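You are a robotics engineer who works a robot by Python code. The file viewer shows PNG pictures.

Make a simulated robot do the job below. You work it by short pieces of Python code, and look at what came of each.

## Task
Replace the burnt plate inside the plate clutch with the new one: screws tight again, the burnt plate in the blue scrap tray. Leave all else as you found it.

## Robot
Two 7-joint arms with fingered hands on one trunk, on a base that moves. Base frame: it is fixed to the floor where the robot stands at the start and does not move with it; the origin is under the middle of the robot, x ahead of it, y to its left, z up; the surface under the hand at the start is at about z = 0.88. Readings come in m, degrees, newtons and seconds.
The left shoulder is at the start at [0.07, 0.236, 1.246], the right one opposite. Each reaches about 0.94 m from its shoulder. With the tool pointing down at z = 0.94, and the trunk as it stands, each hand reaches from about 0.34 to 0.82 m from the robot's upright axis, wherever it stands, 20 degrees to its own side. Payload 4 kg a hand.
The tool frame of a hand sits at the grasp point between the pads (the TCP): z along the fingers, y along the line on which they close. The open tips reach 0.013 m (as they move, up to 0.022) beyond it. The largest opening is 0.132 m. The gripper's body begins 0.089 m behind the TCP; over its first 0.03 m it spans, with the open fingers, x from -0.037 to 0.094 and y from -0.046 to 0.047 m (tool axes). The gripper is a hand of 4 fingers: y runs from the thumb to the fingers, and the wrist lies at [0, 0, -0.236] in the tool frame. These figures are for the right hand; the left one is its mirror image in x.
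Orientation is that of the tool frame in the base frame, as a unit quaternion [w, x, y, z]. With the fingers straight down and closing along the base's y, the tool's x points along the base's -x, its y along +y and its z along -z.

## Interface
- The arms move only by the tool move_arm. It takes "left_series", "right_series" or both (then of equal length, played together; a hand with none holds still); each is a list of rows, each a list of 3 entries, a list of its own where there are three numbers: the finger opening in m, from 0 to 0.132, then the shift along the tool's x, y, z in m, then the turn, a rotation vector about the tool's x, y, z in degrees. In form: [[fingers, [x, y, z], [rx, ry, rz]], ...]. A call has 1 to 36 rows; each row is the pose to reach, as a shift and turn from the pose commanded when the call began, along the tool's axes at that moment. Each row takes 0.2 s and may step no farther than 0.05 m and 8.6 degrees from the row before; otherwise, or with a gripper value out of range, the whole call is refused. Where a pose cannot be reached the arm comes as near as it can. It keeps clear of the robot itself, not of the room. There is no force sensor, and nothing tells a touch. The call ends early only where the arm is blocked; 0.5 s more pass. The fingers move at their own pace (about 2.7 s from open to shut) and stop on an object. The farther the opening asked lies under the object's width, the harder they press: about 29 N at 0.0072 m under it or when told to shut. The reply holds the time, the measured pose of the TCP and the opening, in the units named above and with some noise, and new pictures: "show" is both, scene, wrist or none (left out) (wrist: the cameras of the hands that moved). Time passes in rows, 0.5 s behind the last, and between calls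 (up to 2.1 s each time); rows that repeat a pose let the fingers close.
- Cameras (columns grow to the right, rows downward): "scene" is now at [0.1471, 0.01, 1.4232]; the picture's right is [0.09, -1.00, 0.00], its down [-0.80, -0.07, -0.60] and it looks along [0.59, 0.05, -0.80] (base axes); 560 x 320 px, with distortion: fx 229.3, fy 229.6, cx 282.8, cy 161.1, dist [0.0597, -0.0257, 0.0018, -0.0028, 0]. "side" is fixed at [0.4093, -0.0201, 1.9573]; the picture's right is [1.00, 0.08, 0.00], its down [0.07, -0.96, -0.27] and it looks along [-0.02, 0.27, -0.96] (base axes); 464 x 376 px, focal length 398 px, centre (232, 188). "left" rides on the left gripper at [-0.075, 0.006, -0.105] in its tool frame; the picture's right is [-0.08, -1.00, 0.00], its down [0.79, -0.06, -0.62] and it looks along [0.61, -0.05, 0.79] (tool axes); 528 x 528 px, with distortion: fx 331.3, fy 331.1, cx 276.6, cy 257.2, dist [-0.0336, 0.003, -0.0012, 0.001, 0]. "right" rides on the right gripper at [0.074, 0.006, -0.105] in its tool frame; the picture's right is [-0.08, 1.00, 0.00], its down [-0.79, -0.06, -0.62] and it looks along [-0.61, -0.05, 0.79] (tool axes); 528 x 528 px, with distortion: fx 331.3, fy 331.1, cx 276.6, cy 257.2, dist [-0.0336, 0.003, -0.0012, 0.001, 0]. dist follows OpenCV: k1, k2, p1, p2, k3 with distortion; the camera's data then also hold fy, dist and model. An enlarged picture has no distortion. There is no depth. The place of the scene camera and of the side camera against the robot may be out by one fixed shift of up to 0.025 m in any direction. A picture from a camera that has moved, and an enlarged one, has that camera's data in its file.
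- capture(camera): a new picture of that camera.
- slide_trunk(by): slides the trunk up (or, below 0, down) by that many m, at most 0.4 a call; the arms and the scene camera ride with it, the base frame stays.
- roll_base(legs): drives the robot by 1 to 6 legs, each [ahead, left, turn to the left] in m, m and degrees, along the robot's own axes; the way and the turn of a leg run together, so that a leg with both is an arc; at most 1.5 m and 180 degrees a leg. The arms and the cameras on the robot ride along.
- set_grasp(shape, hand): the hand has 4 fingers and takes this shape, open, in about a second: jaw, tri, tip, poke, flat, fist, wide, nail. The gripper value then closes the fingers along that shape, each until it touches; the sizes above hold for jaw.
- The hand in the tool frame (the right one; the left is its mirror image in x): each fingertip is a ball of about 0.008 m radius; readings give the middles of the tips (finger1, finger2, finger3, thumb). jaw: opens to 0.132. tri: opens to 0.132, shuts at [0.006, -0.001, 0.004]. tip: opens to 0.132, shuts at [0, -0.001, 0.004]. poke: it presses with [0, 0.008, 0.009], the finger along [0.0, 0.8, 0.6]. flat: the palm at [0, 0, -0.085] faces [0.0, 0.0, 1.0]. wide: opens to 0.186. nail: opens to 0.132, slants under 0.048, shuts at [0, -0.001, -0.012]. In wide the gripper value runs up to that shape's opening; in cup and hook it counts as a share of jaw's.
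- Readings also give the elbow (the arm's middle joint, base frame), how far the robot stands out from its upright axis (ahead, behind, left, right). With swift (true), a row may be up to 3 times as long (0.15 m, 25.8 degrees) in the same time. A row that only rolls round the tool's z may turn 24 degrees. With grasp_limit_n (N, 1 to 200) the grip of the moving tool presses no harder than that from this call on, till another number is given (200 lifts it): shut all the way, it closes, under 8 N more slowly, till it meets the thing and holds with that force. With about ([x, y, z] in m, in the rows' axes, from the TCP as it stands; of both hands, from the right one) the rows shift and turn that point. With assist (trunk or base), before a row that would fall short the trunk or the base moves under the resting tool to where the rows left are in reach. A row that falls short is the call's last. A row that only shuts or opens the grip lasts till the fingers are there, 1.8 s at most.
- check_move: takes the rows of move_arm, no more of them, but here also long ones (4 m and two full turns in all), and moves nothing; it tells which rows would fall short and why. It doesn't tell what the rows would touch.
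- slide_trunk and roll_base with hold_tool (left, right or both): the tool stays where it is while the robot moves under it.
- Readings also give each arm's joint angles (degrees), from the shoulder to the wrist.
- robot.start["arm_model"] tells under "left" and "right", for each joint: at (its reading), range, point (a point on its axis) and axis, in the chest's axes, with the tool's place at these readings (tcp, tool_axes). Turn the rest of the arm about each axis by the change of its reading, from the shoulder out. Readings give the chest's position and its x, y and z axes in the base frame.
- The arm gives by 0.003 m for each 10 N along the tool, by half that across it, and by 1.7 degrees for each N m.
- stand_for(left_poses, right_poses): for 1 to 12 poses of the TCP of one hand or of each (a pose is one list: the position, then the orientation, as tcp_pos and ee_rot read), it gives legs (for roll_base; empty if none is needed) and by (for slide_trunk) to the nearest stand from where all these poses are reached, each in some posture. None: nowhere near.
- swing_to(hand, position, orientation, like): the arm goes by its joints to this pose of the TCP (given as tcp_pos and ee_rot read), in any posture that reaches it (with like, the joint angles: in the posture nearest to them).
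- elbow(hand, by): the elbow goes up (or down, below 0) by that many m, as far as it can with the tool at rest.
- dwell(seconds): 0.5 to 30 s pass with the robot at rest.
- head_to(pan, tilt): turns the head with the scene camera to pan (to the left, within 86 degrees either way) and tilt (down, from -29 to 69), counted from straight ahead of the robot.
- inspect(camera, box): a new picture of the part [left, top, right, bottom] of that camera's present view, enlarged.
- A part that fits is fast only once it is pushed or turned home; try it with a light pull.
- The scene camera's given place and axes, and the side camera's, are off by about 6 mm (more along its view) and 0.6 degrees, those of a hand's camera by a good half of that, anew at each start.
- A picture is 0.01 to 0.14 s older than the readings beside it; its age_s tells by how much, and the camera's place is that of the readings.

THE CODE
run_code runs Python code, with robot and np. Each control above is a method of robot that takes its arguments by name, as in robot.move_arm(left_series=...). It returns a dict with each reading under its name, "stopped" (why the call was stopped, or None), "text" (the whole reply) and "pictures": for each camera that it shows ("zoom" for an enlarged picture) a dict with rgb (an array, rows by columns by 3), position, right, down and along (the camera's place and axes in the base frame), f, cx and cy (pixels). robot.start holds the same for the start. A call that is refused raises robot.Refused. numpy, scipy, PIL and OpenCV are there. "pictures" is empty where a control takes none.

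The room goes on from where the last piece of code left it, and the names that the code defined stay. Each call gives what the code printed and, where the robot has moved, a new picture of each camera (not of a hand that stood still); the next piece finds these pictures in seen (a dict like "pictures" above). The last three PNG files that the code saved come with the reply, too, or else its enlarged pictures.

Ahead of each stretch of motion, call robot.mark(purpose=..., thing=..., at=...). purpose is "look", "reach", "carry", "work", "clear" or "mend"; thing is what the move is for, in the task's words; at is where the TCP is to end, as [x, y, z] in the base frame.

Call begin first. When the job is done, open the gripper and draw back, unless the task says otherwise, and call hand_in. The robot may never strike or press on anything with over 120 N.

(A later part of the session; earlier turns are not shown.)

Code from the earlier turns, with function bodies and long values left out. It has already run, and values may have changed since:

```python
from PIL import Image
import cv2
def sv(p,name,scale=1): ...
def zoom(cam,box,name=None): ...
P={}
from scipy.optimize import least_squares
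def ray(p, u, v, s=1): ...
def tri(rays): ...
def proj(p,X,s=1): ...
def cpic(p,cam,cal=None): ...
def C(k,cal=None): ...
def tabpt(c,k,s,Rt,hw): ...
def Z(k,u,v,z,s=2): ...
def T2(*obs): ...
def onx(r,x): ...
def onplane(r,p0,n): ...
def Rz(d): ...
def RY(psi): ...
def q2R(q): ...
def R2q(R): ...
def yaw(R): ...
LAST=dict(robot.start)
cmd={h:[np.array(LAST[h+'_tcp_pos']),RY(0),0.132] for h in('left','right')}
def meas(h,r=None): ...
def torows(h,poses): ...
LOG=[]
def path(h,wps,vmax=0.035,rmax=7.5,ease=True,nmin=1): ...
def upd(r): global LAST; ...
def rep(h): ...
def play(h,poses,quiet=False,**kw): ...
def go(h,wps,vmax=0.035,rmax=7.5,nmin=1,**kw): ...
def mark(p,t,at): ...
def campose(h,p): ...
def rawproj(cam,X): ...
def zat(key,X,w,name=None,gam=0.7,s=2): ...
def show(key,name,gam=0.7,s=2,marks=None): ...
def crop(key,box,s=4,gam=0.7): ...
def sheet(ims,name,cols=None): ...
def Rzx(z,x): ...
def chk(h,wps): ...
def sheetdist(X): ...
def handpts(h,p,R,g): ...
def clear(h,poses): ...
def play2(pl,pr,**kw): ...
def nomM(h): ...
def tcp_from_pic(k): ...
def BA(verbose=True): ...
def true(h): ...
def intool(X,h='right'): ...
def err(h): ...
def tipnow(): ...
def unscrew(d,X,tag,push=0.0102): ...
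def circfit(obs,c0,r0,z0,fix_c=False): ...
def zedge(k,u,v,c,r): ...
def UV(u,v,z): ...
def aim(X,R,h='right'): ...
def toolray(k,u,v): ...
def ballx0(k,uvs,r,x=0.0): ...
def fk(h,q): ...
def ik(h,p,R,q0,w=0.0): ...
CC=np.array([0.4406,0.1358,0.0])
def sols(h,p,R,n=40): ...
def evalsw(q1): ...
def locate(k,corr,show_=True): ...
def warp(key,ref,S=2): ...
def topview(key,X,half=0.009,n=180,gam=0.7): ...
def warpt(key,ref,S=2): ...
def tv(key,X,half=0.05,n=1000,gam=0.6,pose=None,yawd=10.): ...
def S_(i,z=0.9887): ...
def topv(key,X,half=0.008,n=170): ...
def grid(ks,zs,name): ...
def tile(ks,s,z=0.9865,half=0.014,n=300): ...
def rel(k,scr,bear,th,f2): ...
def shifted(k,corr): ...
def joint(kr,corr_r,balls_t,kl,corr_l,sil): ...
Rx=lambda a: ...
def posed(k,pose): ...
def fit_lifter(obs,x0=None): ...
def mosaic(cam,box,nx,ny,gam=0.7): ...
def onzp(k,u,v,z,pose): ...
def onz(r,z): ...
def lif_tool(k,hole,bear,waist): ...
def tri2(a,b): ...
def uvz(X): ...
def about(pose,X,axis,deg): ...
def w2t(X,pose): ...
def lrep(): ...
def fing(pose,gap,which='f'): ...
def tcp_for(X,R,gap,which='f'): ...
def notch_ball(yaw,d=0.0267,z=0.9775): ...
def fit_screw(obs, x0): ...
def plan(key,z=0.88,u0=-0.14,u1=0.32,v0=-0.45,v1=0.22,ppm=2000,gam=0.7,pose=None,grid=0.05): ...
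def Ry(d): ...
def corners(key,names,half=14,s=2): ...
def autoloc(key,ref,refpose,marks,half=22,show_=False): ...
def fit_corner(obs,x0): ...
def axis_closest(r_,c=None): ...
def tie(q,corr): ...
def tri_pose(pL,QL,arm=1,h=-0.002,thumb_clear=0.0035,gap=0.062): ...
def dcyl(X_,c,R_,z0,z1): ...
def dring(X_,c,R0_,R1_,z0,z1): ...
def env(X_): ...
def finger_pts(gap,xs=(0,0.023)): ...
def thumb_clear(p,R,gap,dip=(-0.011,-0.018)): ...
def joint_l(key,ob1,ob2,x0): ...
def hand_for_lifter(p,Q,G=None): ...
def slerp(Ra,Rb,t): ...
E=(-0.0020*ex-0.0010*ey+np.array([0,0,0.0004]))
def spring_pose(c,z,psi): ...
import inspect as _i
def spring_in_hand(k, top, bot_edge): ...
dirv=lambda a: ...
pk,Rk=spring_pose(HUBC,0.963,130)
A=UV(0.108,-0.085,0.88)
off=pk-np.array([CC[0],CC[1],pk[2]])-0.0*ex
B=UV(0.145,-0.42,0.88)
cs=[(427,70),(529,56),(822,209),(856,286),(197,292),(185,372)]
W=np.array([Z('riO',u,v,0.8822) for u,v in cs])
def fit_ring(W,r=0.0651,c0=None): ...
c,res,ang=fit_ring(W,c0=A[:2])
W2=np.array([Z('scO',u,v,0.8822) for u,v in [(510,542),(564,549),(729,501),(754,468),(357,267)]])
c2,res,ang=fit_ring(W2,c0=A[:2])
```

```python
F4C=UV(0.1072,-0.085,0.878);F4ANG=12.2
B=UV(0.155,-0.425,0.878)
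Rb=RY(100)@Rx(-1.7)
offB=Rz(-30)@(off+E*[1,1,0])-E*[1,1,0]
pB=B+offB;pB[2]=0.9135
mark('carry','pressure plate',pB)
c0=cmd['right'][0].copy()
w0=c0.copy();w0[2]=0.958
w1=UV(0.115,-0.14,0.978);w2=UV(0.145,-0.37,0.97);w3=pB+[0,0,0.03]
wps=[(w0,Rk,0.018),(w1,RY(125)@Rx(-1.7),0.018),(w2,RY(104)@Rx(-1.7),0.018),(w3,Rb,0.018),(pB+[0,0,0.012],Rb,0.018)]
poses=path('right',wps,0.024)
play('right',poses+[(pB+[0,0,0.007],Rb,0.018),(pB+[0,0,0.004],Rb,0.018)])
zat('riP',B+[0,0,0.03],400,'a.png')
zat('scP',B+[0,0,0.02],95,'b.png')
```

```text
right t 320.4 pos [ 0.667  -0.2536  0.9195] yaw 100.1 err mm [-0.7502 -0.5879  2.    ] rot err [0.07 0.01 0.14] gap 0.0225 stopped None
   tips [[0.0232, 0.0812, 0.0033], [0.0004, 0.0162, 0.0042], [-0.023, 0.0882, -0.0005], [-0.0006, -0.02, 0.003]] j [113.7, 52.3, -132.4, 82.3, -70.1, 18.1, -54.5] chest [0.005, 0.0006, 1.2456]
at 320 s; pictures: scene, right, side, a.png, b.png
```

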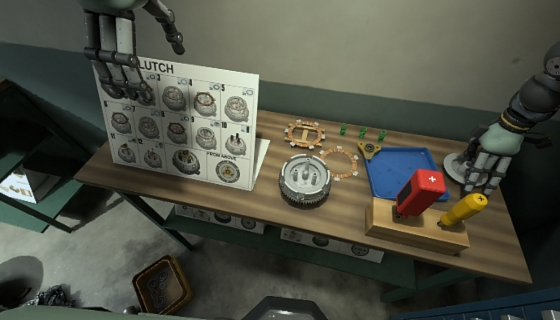

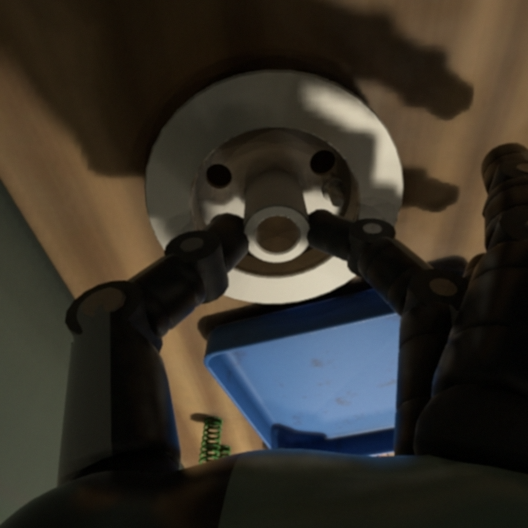

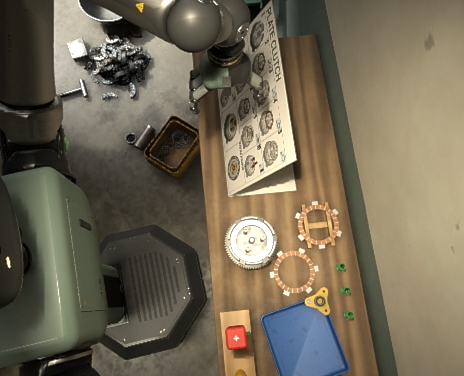

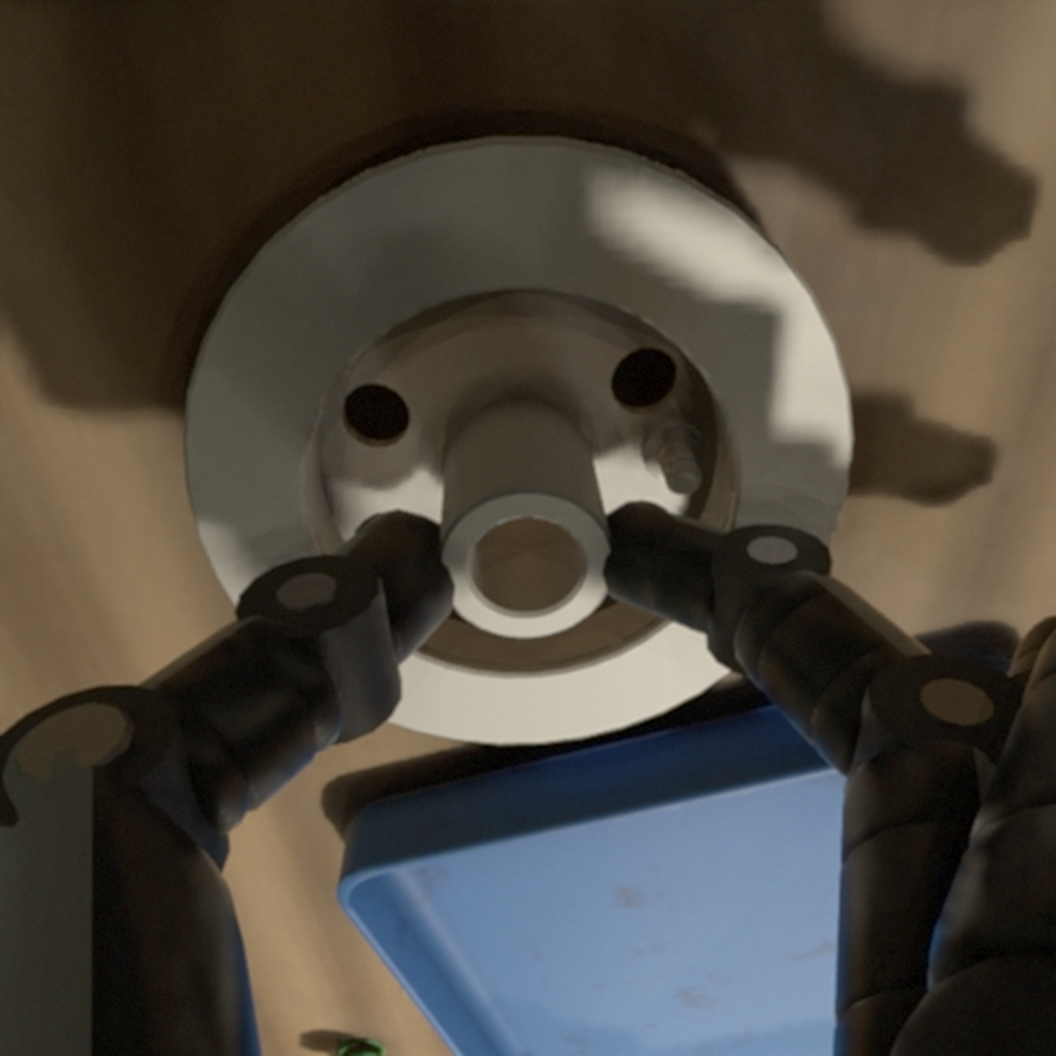

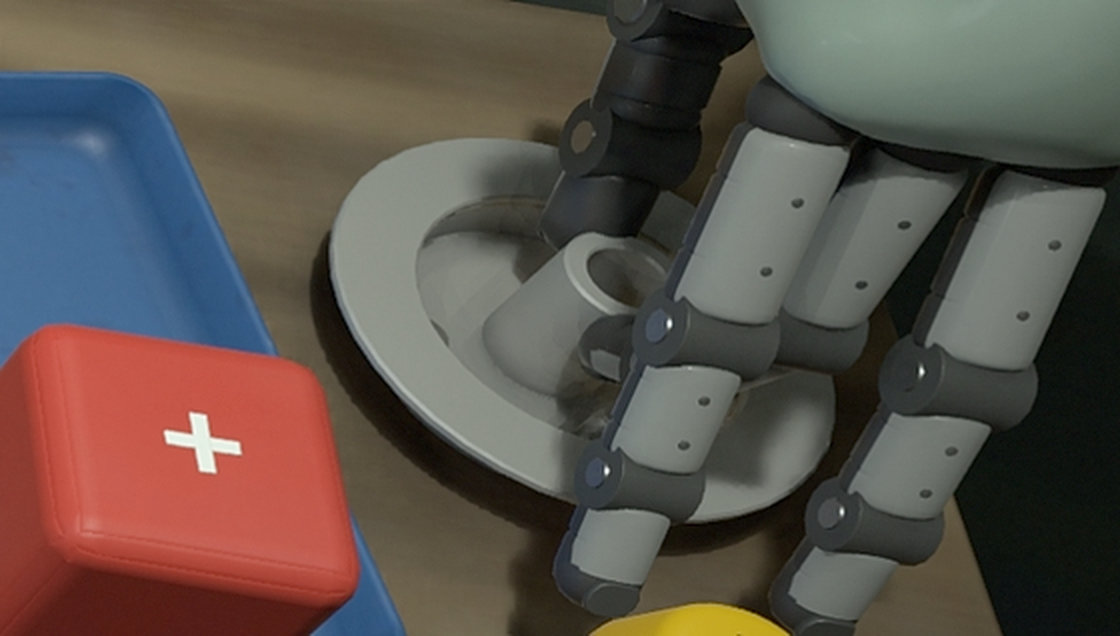

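```python
hN=tcp_from_pic('riN')
def T2(a,b,k1='riN',k2='leN'):
    X,e=tri2(ray(C(k1),*a,2),ray(C(k2),*b,2));return X,e
for n,a,b in [('hole0',(352,436),(664,578)),('tip',(725,524),(411,667)),('hubtop',(531,625),(533,697)),('head',(714,483),(410,628))]:
    X,e=T2(a,b);print(n,np.round(w2t(X,hN)*1000,1),round(X[2],4),e)
# flange outer and inner circles from both pictures
def fit_circle3(obs,x0):
    def f(x):
        r=[]
        for k,uvs in obs:
            for u,v in uvs: r.append((np.linalg.norm(onz(ray(C(k),u,v,2),x[2])[:2]-x[:2])-x[3])*1000)
        return r
    s=least_squares(f,x0,x_scale=0.001);return s.x,np.round(s.fun,2)
x,r=fit_circle3([('riN',[(262,520),(790,480),(530,757),(440,298),(400,737),(690,704)]),('leN',[(347,615),(717,620),(530,499),(400,537),(660,534)])],[*CC[:2],1.005,0.036]);print('inner',x,r)
x,r=fit_circle3([('riN',[(118,470),(933,470),(480,840),(520,112),(700,806)]),('leN',[(256,615),(808,605),(530,428),(540,807)])],[*CC[:2],1.005,0.055]);print('outer',x,r)
print(hN[0])
```

```text
hole0 [ 13.7 -25.9  32.8] 0.9903 0.14
tip [ 1.7 25.9 21.8] 1.0027 0.12
hubtop [ 0.7 -0.7  0.8] 1.0229 0.61
head [ 2.2 26.  33.3] 0.9912 0.18
inner [0.4402 0.1363 1.0065 0.0363] [ 0.09 -0.39 -0.37  0.41  1.14 -0.91  0.64 -0.19 -0.34  0.71 -0.79]
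outer [0.4399 0.1369 1.0065 0.054 ] [ 0.79  0.31  0.28  0.77  0.33  0.32 -0.15 -1.16 -1.49]
[0.4391 0.1363 1.0238]
at 320 s; pictures: none, as the robot has not moved
```

```python
pB=cmd['right'][0]-[0,0,0.001];PUT_P=(pB.copy(),Rb.copy())
play('right',[(pB,Rb,0.018)],quiet=True)
mark('clear','pressure plate',pB+[0,0,0.04])
play('right',[(pB,Rb,0.037)])
zat('riQ',B+[0,0,0.03],400,'a.png')
keys=[k for k in P if k[:3] in('ri_','le_') and k[3] in 'fghij'][-30:]
ims=[]
for k in keys:
    im=cv2.resize(P[k]['rgb'],(210,210));im=(255*(im/255.)**0.7).astype(np.uint8).copy();cv2.putText(im,k,(2,14),0,0.5,(255,255,0),1);ims.append(im)
while len(ims)%6: ims.append(np.zeros((210,210,3),np.uint8))
Image.fromarray(np.vstack([np.hstack(ims[i:i+6]) for i in range(0,len(ims),6)])).save('b.png')
```

```text
right t 322.5 pos [ 0.666  -0.2533  0.9166] yaw 100.1 err mm [-1.7502 -0.2879  0.1   ] rot err [0.07 0.01 0.06] gap 0.0378 stopped None
   tips [[0.0228, 0.1009, -0.0112], [0.0006, 0.0255, 0.0051], [-0.0232, 0.1005, -0.0102], [0.0002, -0.0276, 0.003]] j [113.6, 52.4, -132.4, 82.5, -70.0, 17.9, -54.4] chest [0.0048, 0.0007, 1.2456]
at 322 s; pictures: scene, right, side, a.png, b.png
```

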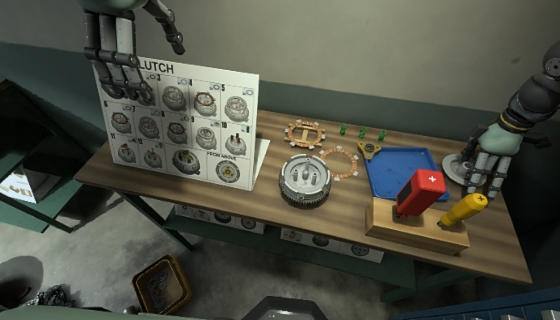

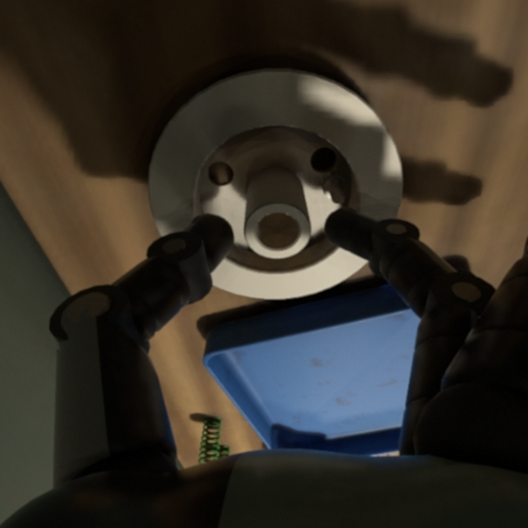

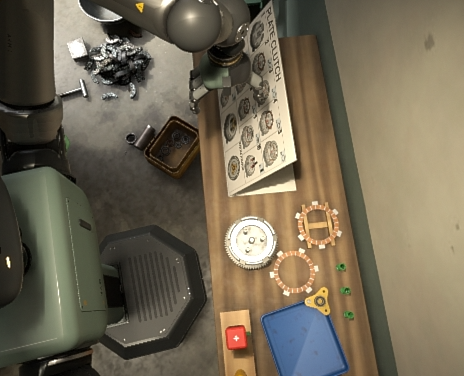

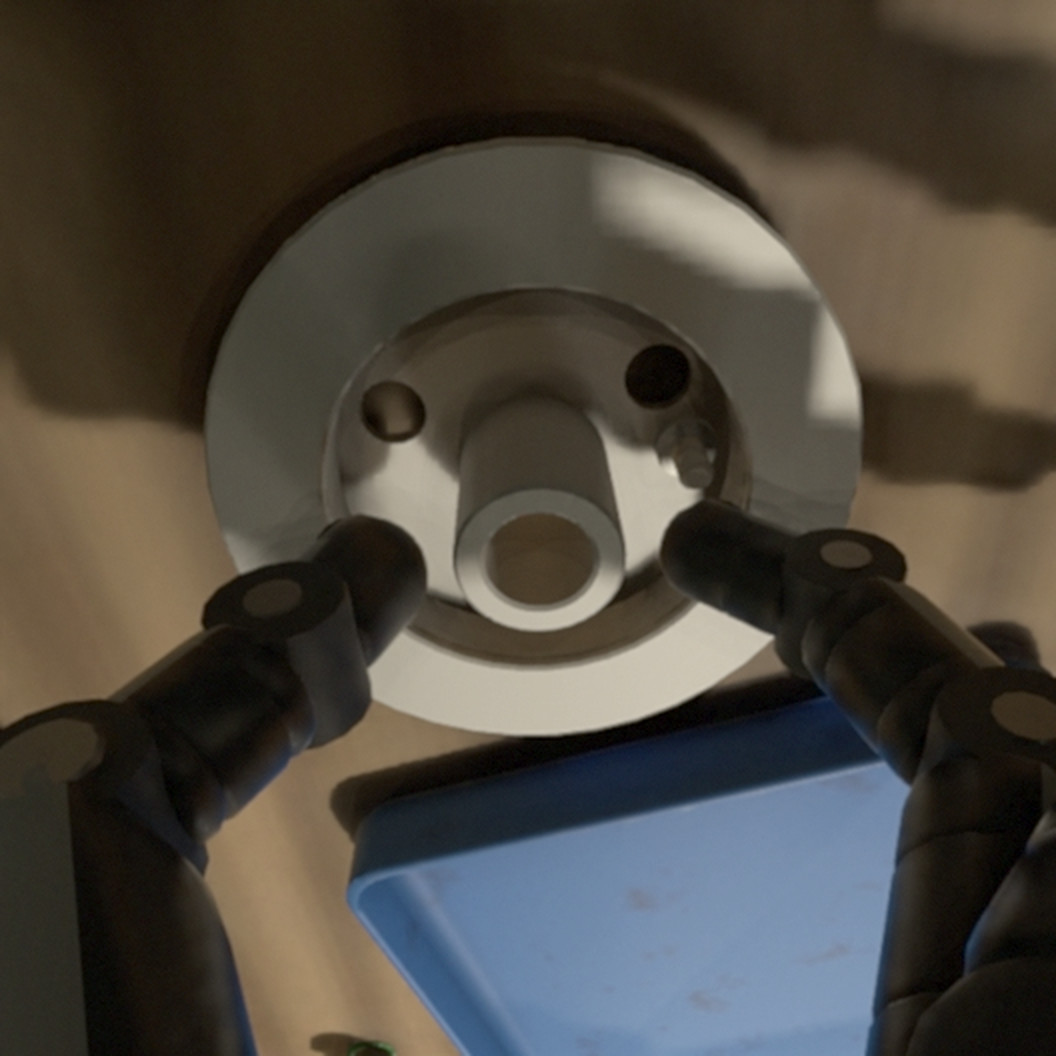

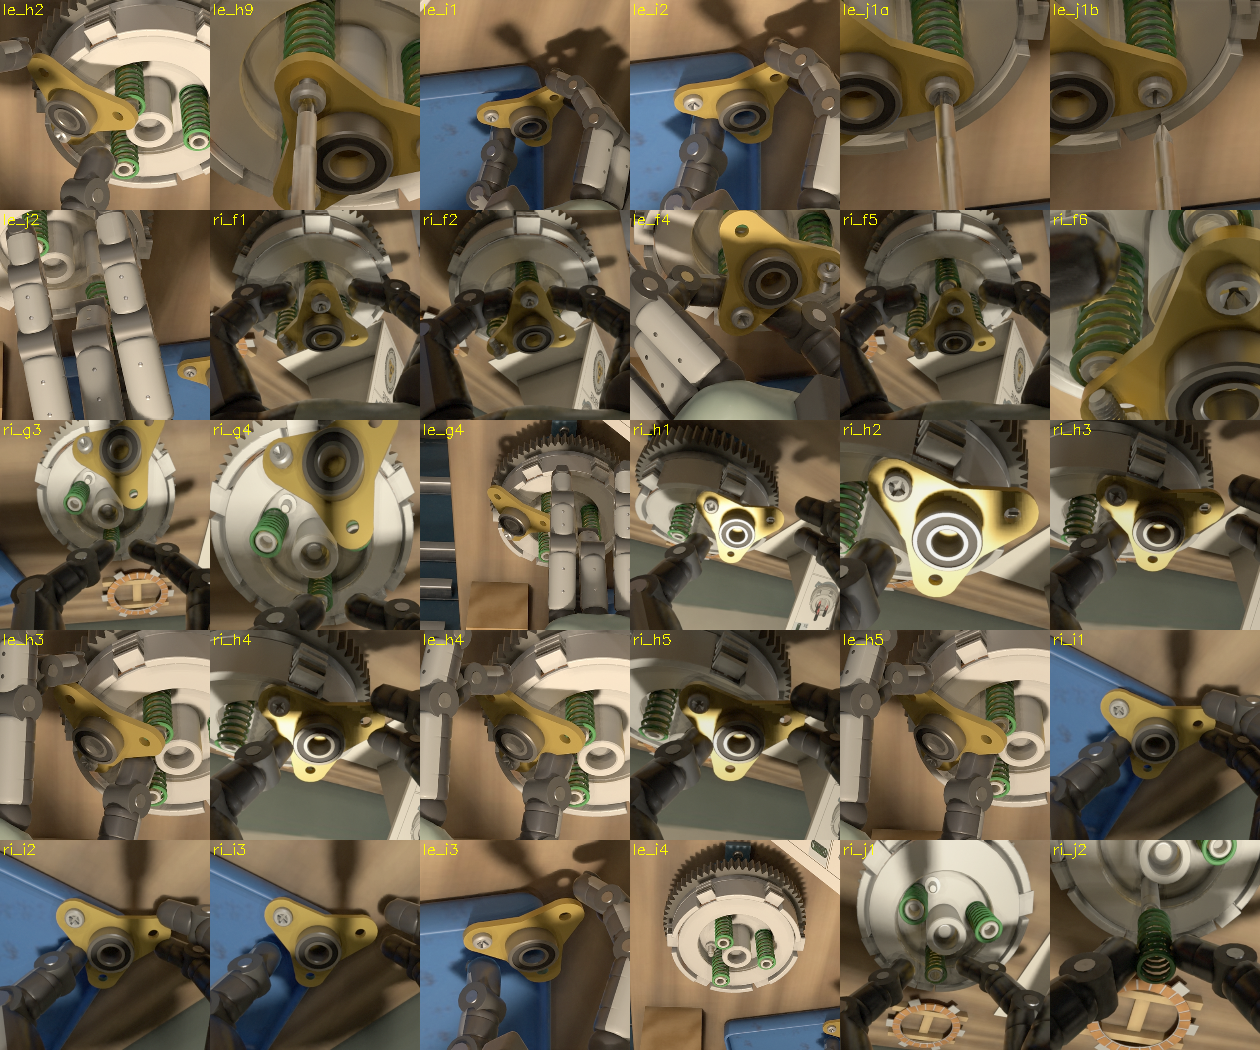

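```python
ks=list(P.keys());i0=ks.index('ri_y4');i1=ks.index('ri_f6')
keys=[k for k in ks[i0:i1] if k[:2]=='ri'][:36]
ims=[]
for k in keys:
    im=cv2.resize(P[k]['rgb'],(210,210));im=(255*(im/255.)**0.7).astype(np.uint8).copy();cv2.putText(im,k,(2,14),0,0.5,(255,255,0),1);ims.append(im)
while len(ims)%6: ims.append(np.zeros((210,210,3),np.uint8))
Image.fromarray(np.vstack([np.hstack(ims[i:i+6]) for i in range(0,len(ims),6)])).save('b.png')
```

```text
at 322 s; pictures: b.png
```

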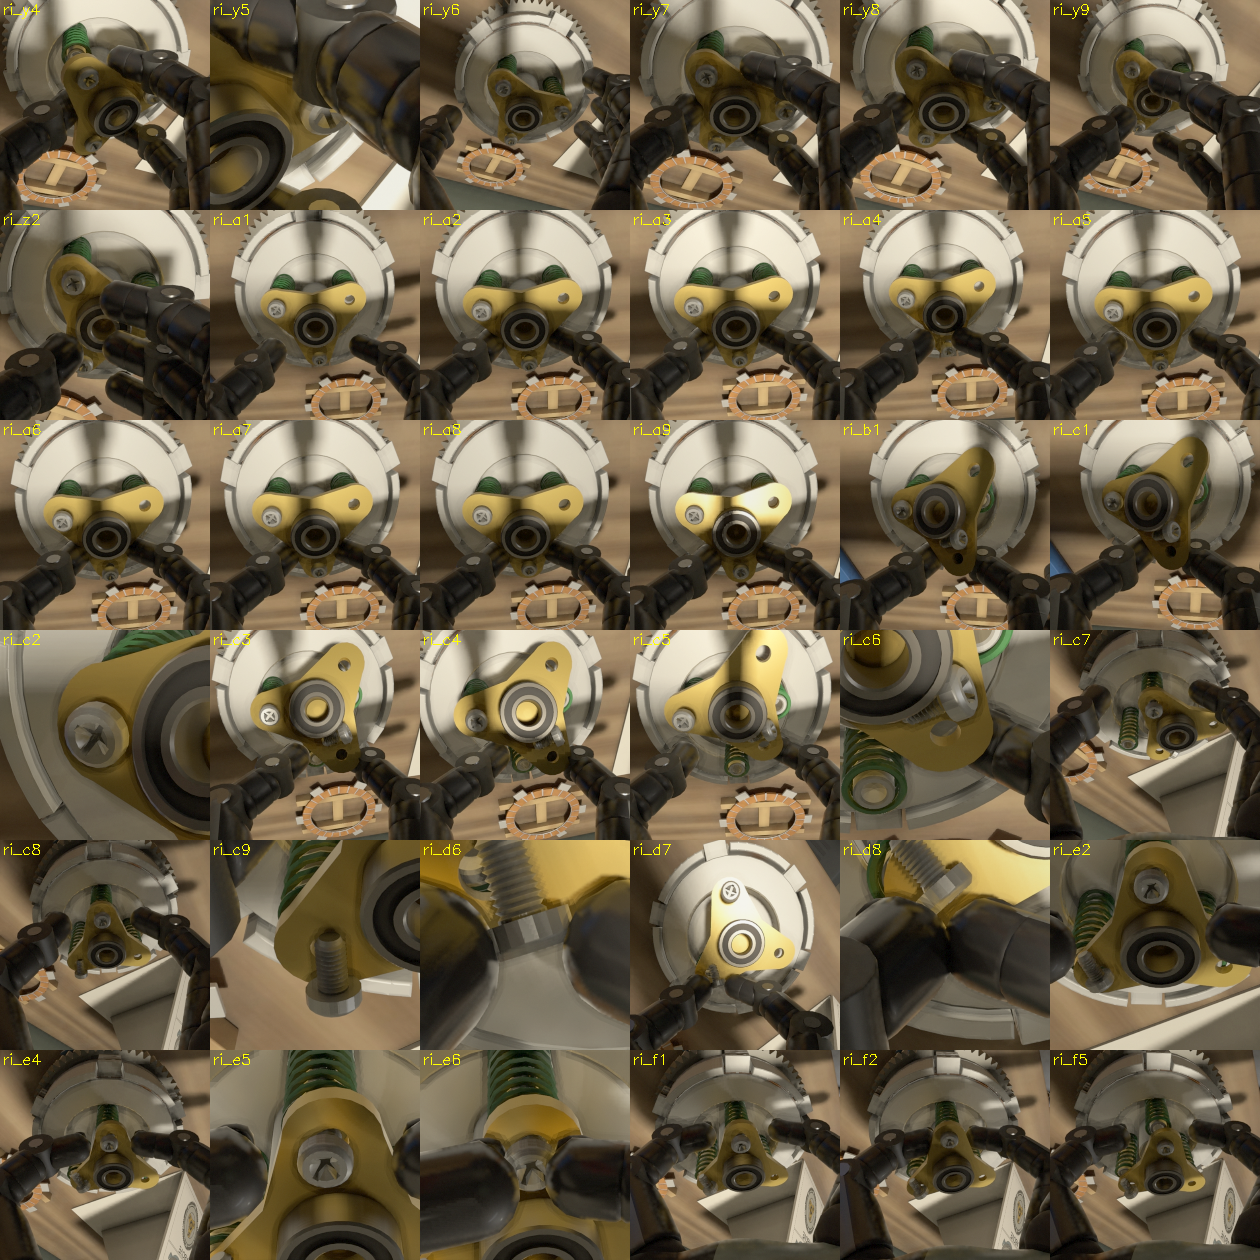

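```python
show('ri_e4','a.png',0.55);show('ri_e5','b.png',0.55);show('le_e3','c.png',0.7)
for l,c in LOG:
    t=l['right_fingertips']
    if t[1][2]<-0.004: print(l['time_s'],l['right_finger_gap'],c['right'][2],t)
```

```text
114.8 0.0379 0.038 [[0.0234, 0.101, -0.0103], [-0.0001, 0.0265, -0.0112], [-0.0232, 0.0999, -0.0102], [-0.0004, -0.0289, -0.0122]]
220.1 0.0392 0.024 [[0.023, 0.1028, -0.012], [-0.0008, 0.0211, -0.0105], [-0.0229, 0.1014, -0.0117], [-0.0003, -0.03, -0.0125]]
221.7 0.0241 0.024 [[0.0231, 0.101, -0.0098], [-0.0011, 0.0196, -0.0106], [-0.0229, 0.1014, -0.0117], [0.0001, -0.0216, -0.0126]]
224.5 0.0057 0.0 [[0.0228, 0.0909, -0.0025], [0.0001, 0.0087, -0.011], [-0.023, 0.0939, -0.0054], [-0.0003, -0.0135, -0.013]]
225.6 0.0017 0.0 [[0.0226, 0.0906, -0.0042], [0.0, 0.0043, -0.014], [-0.0234, 0.0929, -0.0039], [0.0004, -0.0113, -0.0136]]
228.8 0.0338 0.035 [[0.0229, 0.1026, -0.012], [0.0001, 0.0259, -0.0102], [-0.0228, 0.1029, -0.012], [0.0001, -0.0269, -0.012]]
231.7 0.0171 0.017 [[0.0229, 0.1026, -0.012], [-0.0001, 0.0169, -0.0093], [-0.0231, 0.1019, -0.0121], [0.0005, -0.0188, -0.0121]]
234.1 0.0123 0.0138 [[0.0232, 0.0992, -0.009], [-0.0006, 0.0139, -0.0114], [-0.0235, 0.0987, -0.0098], [0.0004, -0.0153, -0.0118]]
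235.3 0.0124 0.0138 [[0.0226, 0.0999, -0.0102], [-0.0006, 0.0139, -0.0114], [-0.0227, 0.1009, -0.0108], [0.0004, -0.0153, -0.0118]]
238.6 0.0375 0.04 [[0.0233, 0.101, -0.0117], [-0.0006, 0.0283, -0.0097], [-0.0227, 0.1009, -0.0108], [-0.0002, -0.0299, -0.0128]]
at 322 s; pictures: a.png, b.png, c.png
```

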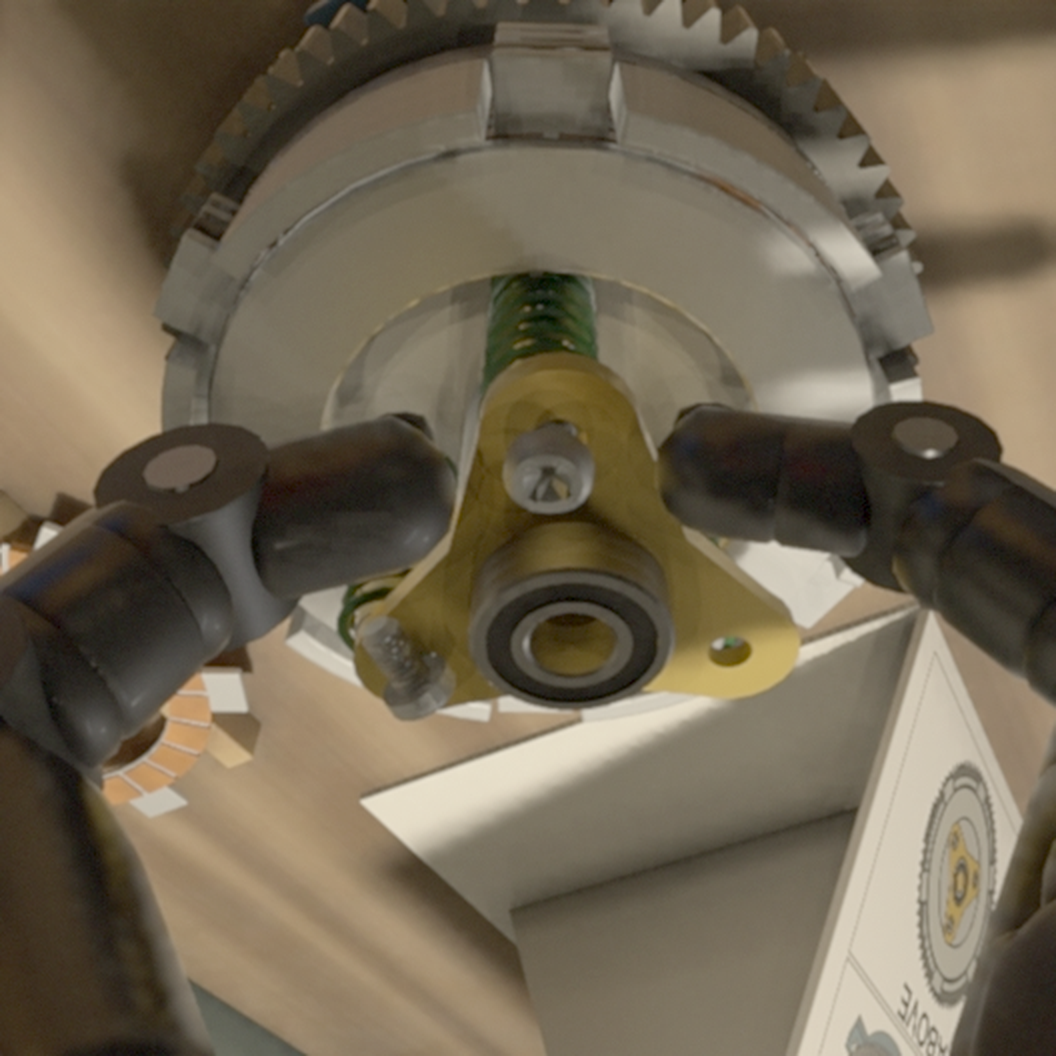

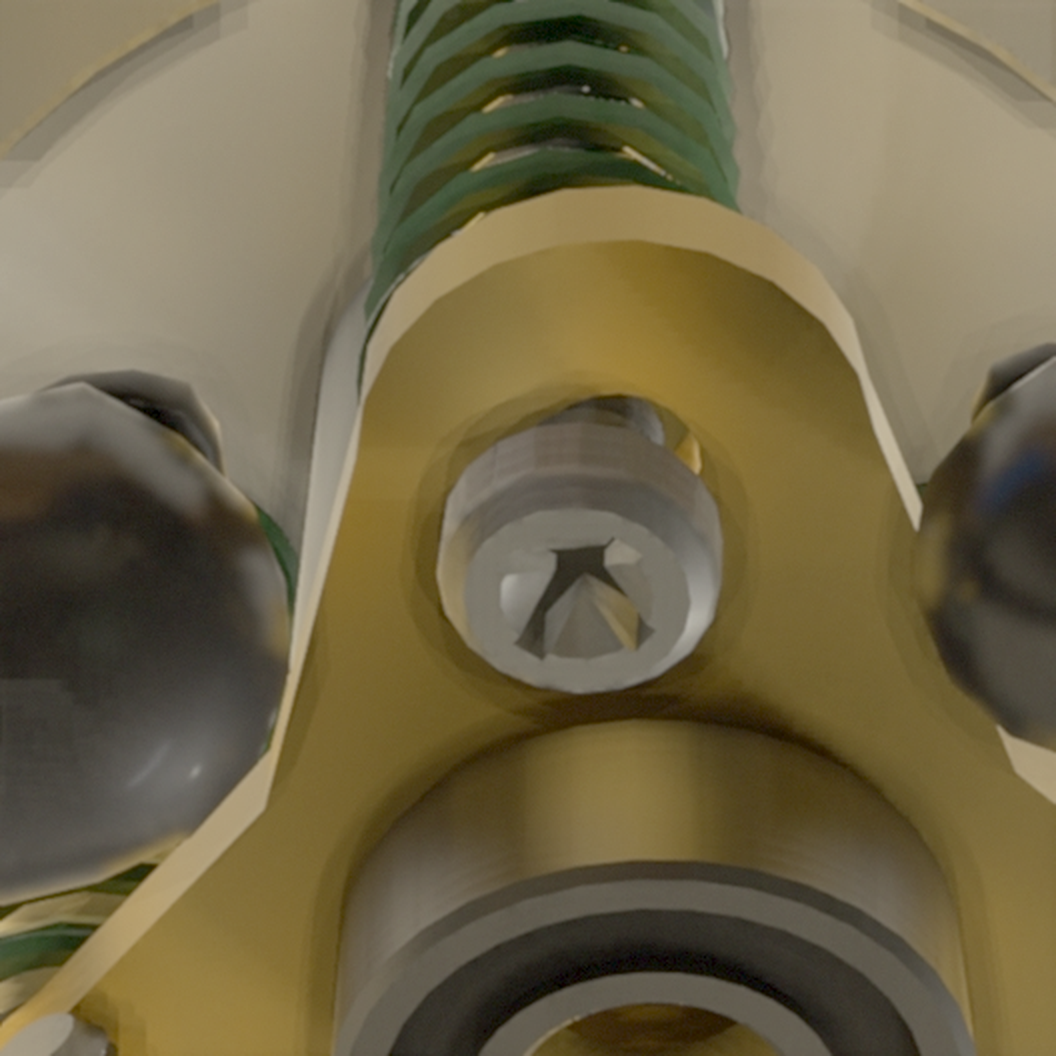

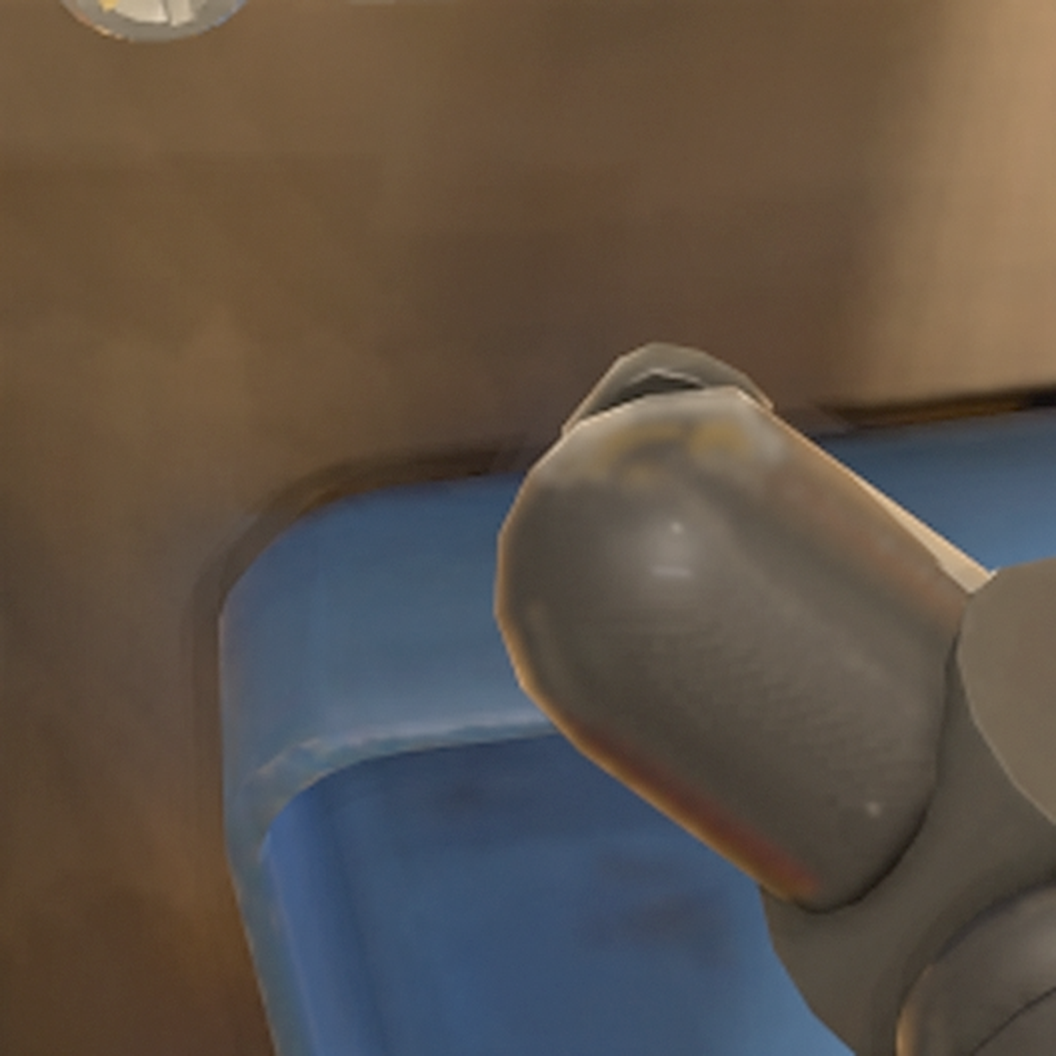

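```python
def onx(k,u,v,x):
    o,d=toolray(k,u,v);return (o+d*(x-o[0])/d[0])*1000
print('thumb DIP',onx('ri_e4',180,466,0.0108),'edge',onx('ri_e4',96,490,0.0108),onx('ri_e4',268,445,0.0108))
print('finger DIP',onx('ri_e4',925,437,0.0095),'edge',onx('ri_e4',853,432,0.0095),onx('ri_e4',1000,450,0.0095))
print('thumb ball',ballx0('ri_e4',[(456,485),(395,415),(425,555)],0.0093)*1000,'finger ball',ballx0('ri_e4',[(659,470),(710,404),(700,533)],0.0082)*1000)
print('nail',onx('ri_e5',222,470,0.0),onx('ri_e5',973,420,0.0))
show('ri_f1','a.png',0.55)
```

```text
thumb DIP [ 10.8    -40.2745 -18.8901] edge [ 10.8    -48.3716 -22.3814] [ 10.8    -31.2164 -15.8774]
finger DIP [  9.5     39.5364 -19.8444] edge [  9.5     32.4465 -18.1765] [  9.5     46.2323 -22.8613]
thumb ball [-21.2697 -11.4234] finger ball [ 20.5685 -11.2149]
nail [  0.     -15.4112  -1.9827] [ 0.     14.9515 -1.6332]
at 322 s; pictures: a.png
```

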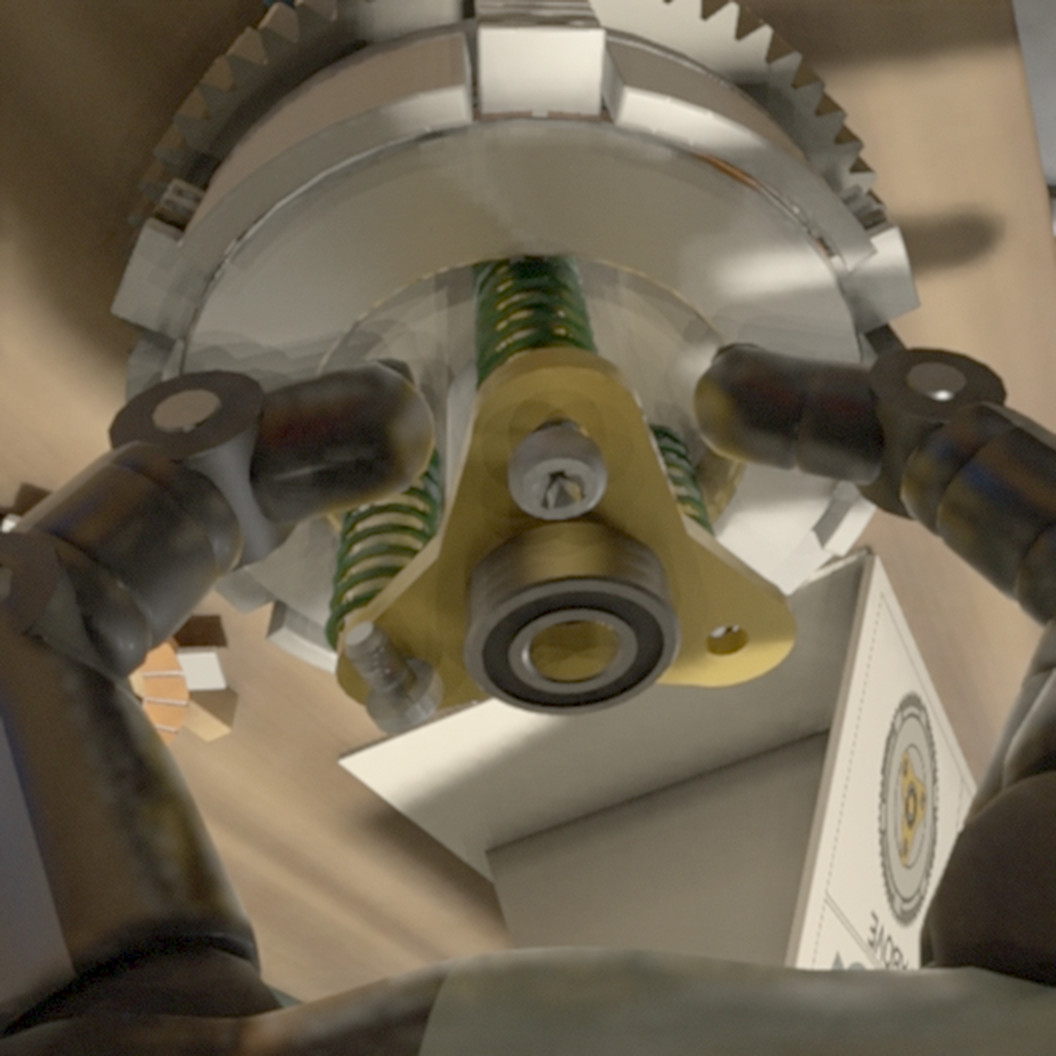

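```python
zat('leR',UV(0,0,0.945),90,'a.png')
zat('scR',UV(0,0,0.94),64,'b.png')
zat('siR',UV(0,0,0.945),77,'c.png')
```

```text
at 322 s; pictures: a.png, b.png, c.png
```

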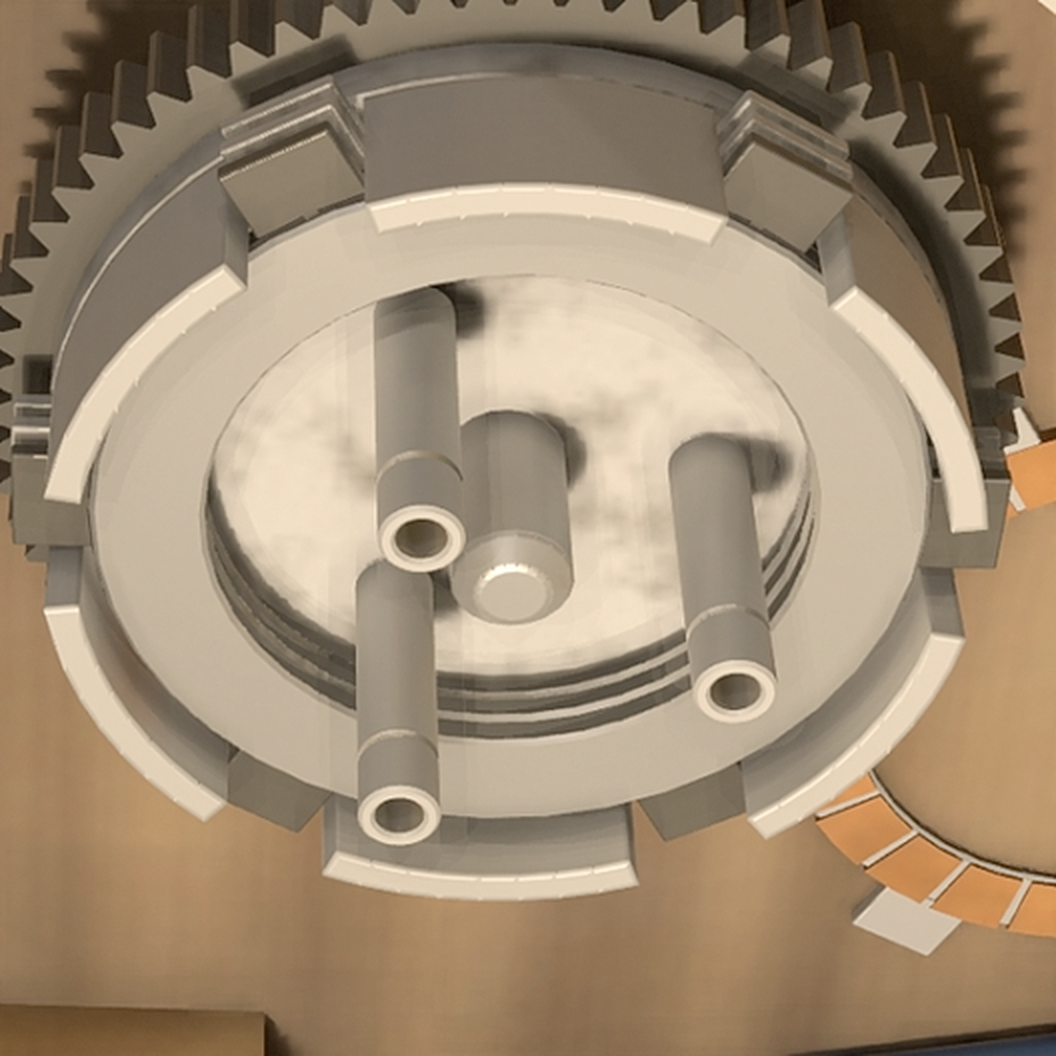

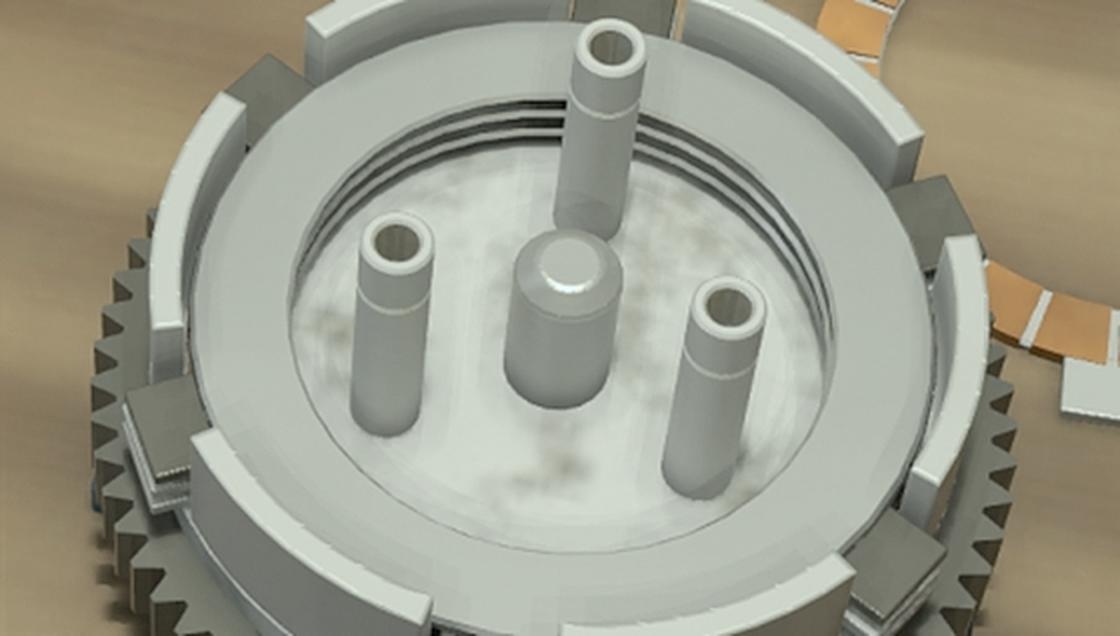

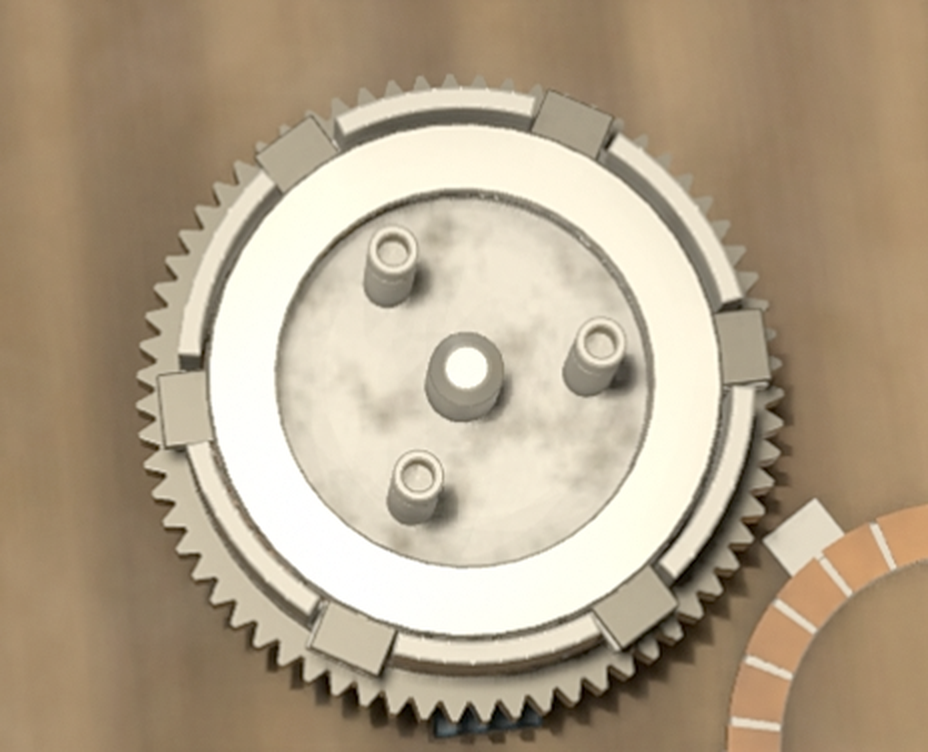

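```python
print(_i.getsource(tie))
qL=tie(C('leR'),[(S_(0,.9753),734,691),(S_(1,.9753),422,538),(S_(2,.9753),399,815)])
qS=tie(C('scR'),[(S_(0,.9753),610,46),(S_(1,.9753),397,243),(S_(2,.9753),729,307)])
qT=tie(C('siR'),[(S_(0,.9753),600,341),(S_(1,.9753),393,248),(S_(2,.9753),419,474)])
def pol(X):
    d=uvz(X);return np.round([np.hypot(d[0],d[1]),np.degrees(np.arctan2(d[1],d[0]))%360,d[2]],1)
def TT(a,b):
    X,e=tri2(ray(qL,*a,2),ray(qS,*b,2));return X,e
tabs={'120a':((219,172),(126,394)),'120b':((326,127),(126,394))}
for n,a,b in [('t120 near60',(326,128),(126,394)),('t120 near180',(220,174),(158,472)),('t60 near0',(852,189),(267,54)),('t240 near180',(229,802),(883,613)),('t240 near300',(298,831),(947,551)),('t300 near0',(745,811),(945,176)),
              ('w120 o',(368,205),(152,326)),('w120 i',(379,230),(183,324)),('w120b o',(225,266),(192,437)),('w120b i',(245,287),(214,428)),('w60 o',(727,219),(220,94)),('w60 i',(711,242),(244,104)),('w240 o',(324,876),(935,481)),('w240 i',(338,855),(913,469)),('w300 o',(638,885),(976,235))]:
    X,e=TT(a,b);print(n,pol(X),e)
```

```text
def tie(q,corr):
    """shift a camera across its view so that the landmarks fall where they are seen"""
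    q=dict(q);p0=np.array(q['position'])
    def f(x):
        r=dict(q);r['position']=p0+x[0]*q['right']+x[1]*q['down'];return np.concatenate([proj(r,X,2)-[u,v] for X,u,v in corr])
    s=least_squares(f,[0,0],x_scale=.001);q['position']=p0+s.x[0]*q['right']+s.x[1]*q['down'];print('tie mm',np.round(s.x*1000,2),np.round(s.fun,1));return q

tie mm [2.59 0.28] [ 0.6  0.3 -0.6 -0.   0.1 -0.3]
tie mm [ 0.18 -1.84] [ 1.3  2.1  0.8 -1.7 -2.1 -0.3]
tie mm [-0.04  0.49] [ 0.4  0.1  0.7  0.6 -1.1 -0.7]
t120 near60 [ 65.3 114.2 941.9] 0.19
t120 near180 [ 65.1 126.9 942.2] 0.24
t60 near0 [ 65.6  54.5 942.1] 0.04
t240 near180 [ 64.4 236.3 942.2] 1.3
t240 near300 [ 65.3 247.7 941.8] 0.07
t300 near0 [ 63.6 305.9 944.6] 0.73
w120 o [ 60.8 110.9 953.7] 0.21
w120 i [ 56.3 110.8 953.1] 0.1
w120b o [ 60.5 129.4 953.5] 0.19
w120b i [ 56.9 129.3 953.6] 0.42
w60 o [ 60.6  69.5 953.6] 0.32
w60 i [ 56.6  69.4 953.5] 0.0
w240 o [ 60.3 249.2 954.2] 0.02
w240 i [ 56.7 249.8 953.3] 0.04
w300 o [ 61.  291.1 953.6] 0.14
at 322 s; pictures: none, as the robot has not moved
```

```python
def tab_pts(c,yawd,z,r=0.0647,hw=0.0076):
    out={}
    for k in range(6):
        for s,n in((1,'p'),(-1,'m')):
            out[(k,n)]=np.r_[c[:2],z]+Rz(yawd+60*k)@np.array([r,s*hw,0])
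    return out
def fit_tabs(obs,c0,yaw0,z0,fitz=True,show_=True):
    """obs: list of (camera dict, [(u,v)...]) of tab top corners. Returns centre,yaw,z,r,hw"""
    def f(x):
        T=np.array(list(tab_pts(x[:2],x[2],x[3],x[4],x[5]).values()));r=[]
        for q,uvs in obs:
            pr=np.array([proj(q,X,2) for X in T])
            for uv in uvs:
                d=pr-uv;i=np.argmin((d**2).sum(1));r+=list(d[i])
        return np.array(r+[(x[3]-z0)/(0.003 if fitz else 1e-5),(x[4]-0.0647)/0.0002,(x[5]-0.0076)/0.0002])
    s=least_squares(f,[c0[0],c0[1],yaw0,z0,0.0647,0.0076],x_scale=[.001,.001,1,.001,.001,.001],loss='soft_l1',f_scale=2)
    if show_: print('tabs: centre',uvz(np.r_[s.x[:2],s.x[3]]),'yaw',round(s.x[2],2),'r,hw',s.x[4:]*1000,'res',np.round(s.fun,1))
    return s.x
xb=fit_tabs([(qL,[(326,128),(220,174),(852,189),(750,139),(298,831),(229,802),(745,811),(667,840),(996,567),(1009,481)]),(qS,[(126,394),(158,472),(267,54),(883,613),(947,551),(945,176)]),(qT,[(549,89),(613,118),(315,116),(256,158),(158,375),(165,447),(309,647),(378,673),(678,602),(621,648),(762,310),(770,380)])],CC,10.7,0.942)
def fit_circ(obs,x0,fitz=True):
    def f(x):
        r=[]
        for q,uvs in obs:
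            for u,v in uvs: r.append((np.linalg.norm(onz(ray(q,u,v,2),x[2])[:2]-x[:2])-x[3])*1000)
        return r+[(x[2]-x0[2])/(0.005 if fitz else 1e-5)]
    s=least_squares(f,x0,x_scale=0.001);print('circle',uvz(s.x[:3]),'R',round(s.x[3]*1000,2),np.round(s.fun,2));return s.x
xi=fit_circ([(qL,[(520,274),(207,500),(820,505),(510,738),(300,332),(740,343),(760,648),(260,640)]),(qS,[(289,315),(836,335),(560,552),(530,99),(400,505),(740,505)]),(qT,[(276,375),(654,378),(465,566),(465,189)])],[*CC[:2],0.944,0.04])
xo=fit_circ([(qL,[(90,510),(928,510),(520,818),(300,222),(800,259),(700,779),(280,770)]),(qS,[(191,320),(928,320),(520,22),(300,100),(905,210)]),(qT,[(210,380),(722,378),(466,124),(466,635)])],[*CC[:2],0.944,0.054])
```

```text
tabs: centre [  0.1  -0.1 942.1] yaw 10.83 r,hw [64.7617  7.3913] res [ -0.6   1.5  -1.4   2.6  -0.1   3.8   3.8   1.5  -0.9   1.  -22.5 -10.   18.7  -5.9   0.3   0.6  -0.9  -1.1   2.   -1.    2.4  -1.9  -0.2   3.6
   3.1   0.5  -0.3   5.5  -1.6   0.   -0.5   1.2   1.    0.2   0.2  -1.9  -3.9  -0.6  -0.1  -2.5   0.1   1.2   0.5  -1.6   2.7  -1.3  -1.5   1.4
   0.8   2.3   2.   -1.4  -0.3  -0.9   1.5  -2.2   0.    0.3  -1. ]
circle [  0.4   0.1 943.3] R 40.11 [-0.66 -0.32 -0.04 -0.3   0.87 -0.21  1.04 -0.56  0.17  0.34 -0.29 -0.31  0.48 -0.18  0.29 -0.27  0.01 -0.05 -0.14]
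circle [  0.2  -0.  943.8] R 54.61 [ 0.13 -0.33  0.04  0.49 -0.1  -0.09 -0.1   0.22 -0.58 -0.1   0.15  1.41 -0.38 -0.18 -0.35 -0.24 -0.04]
at 322 s; pictures: none, as the robot has not moved
```

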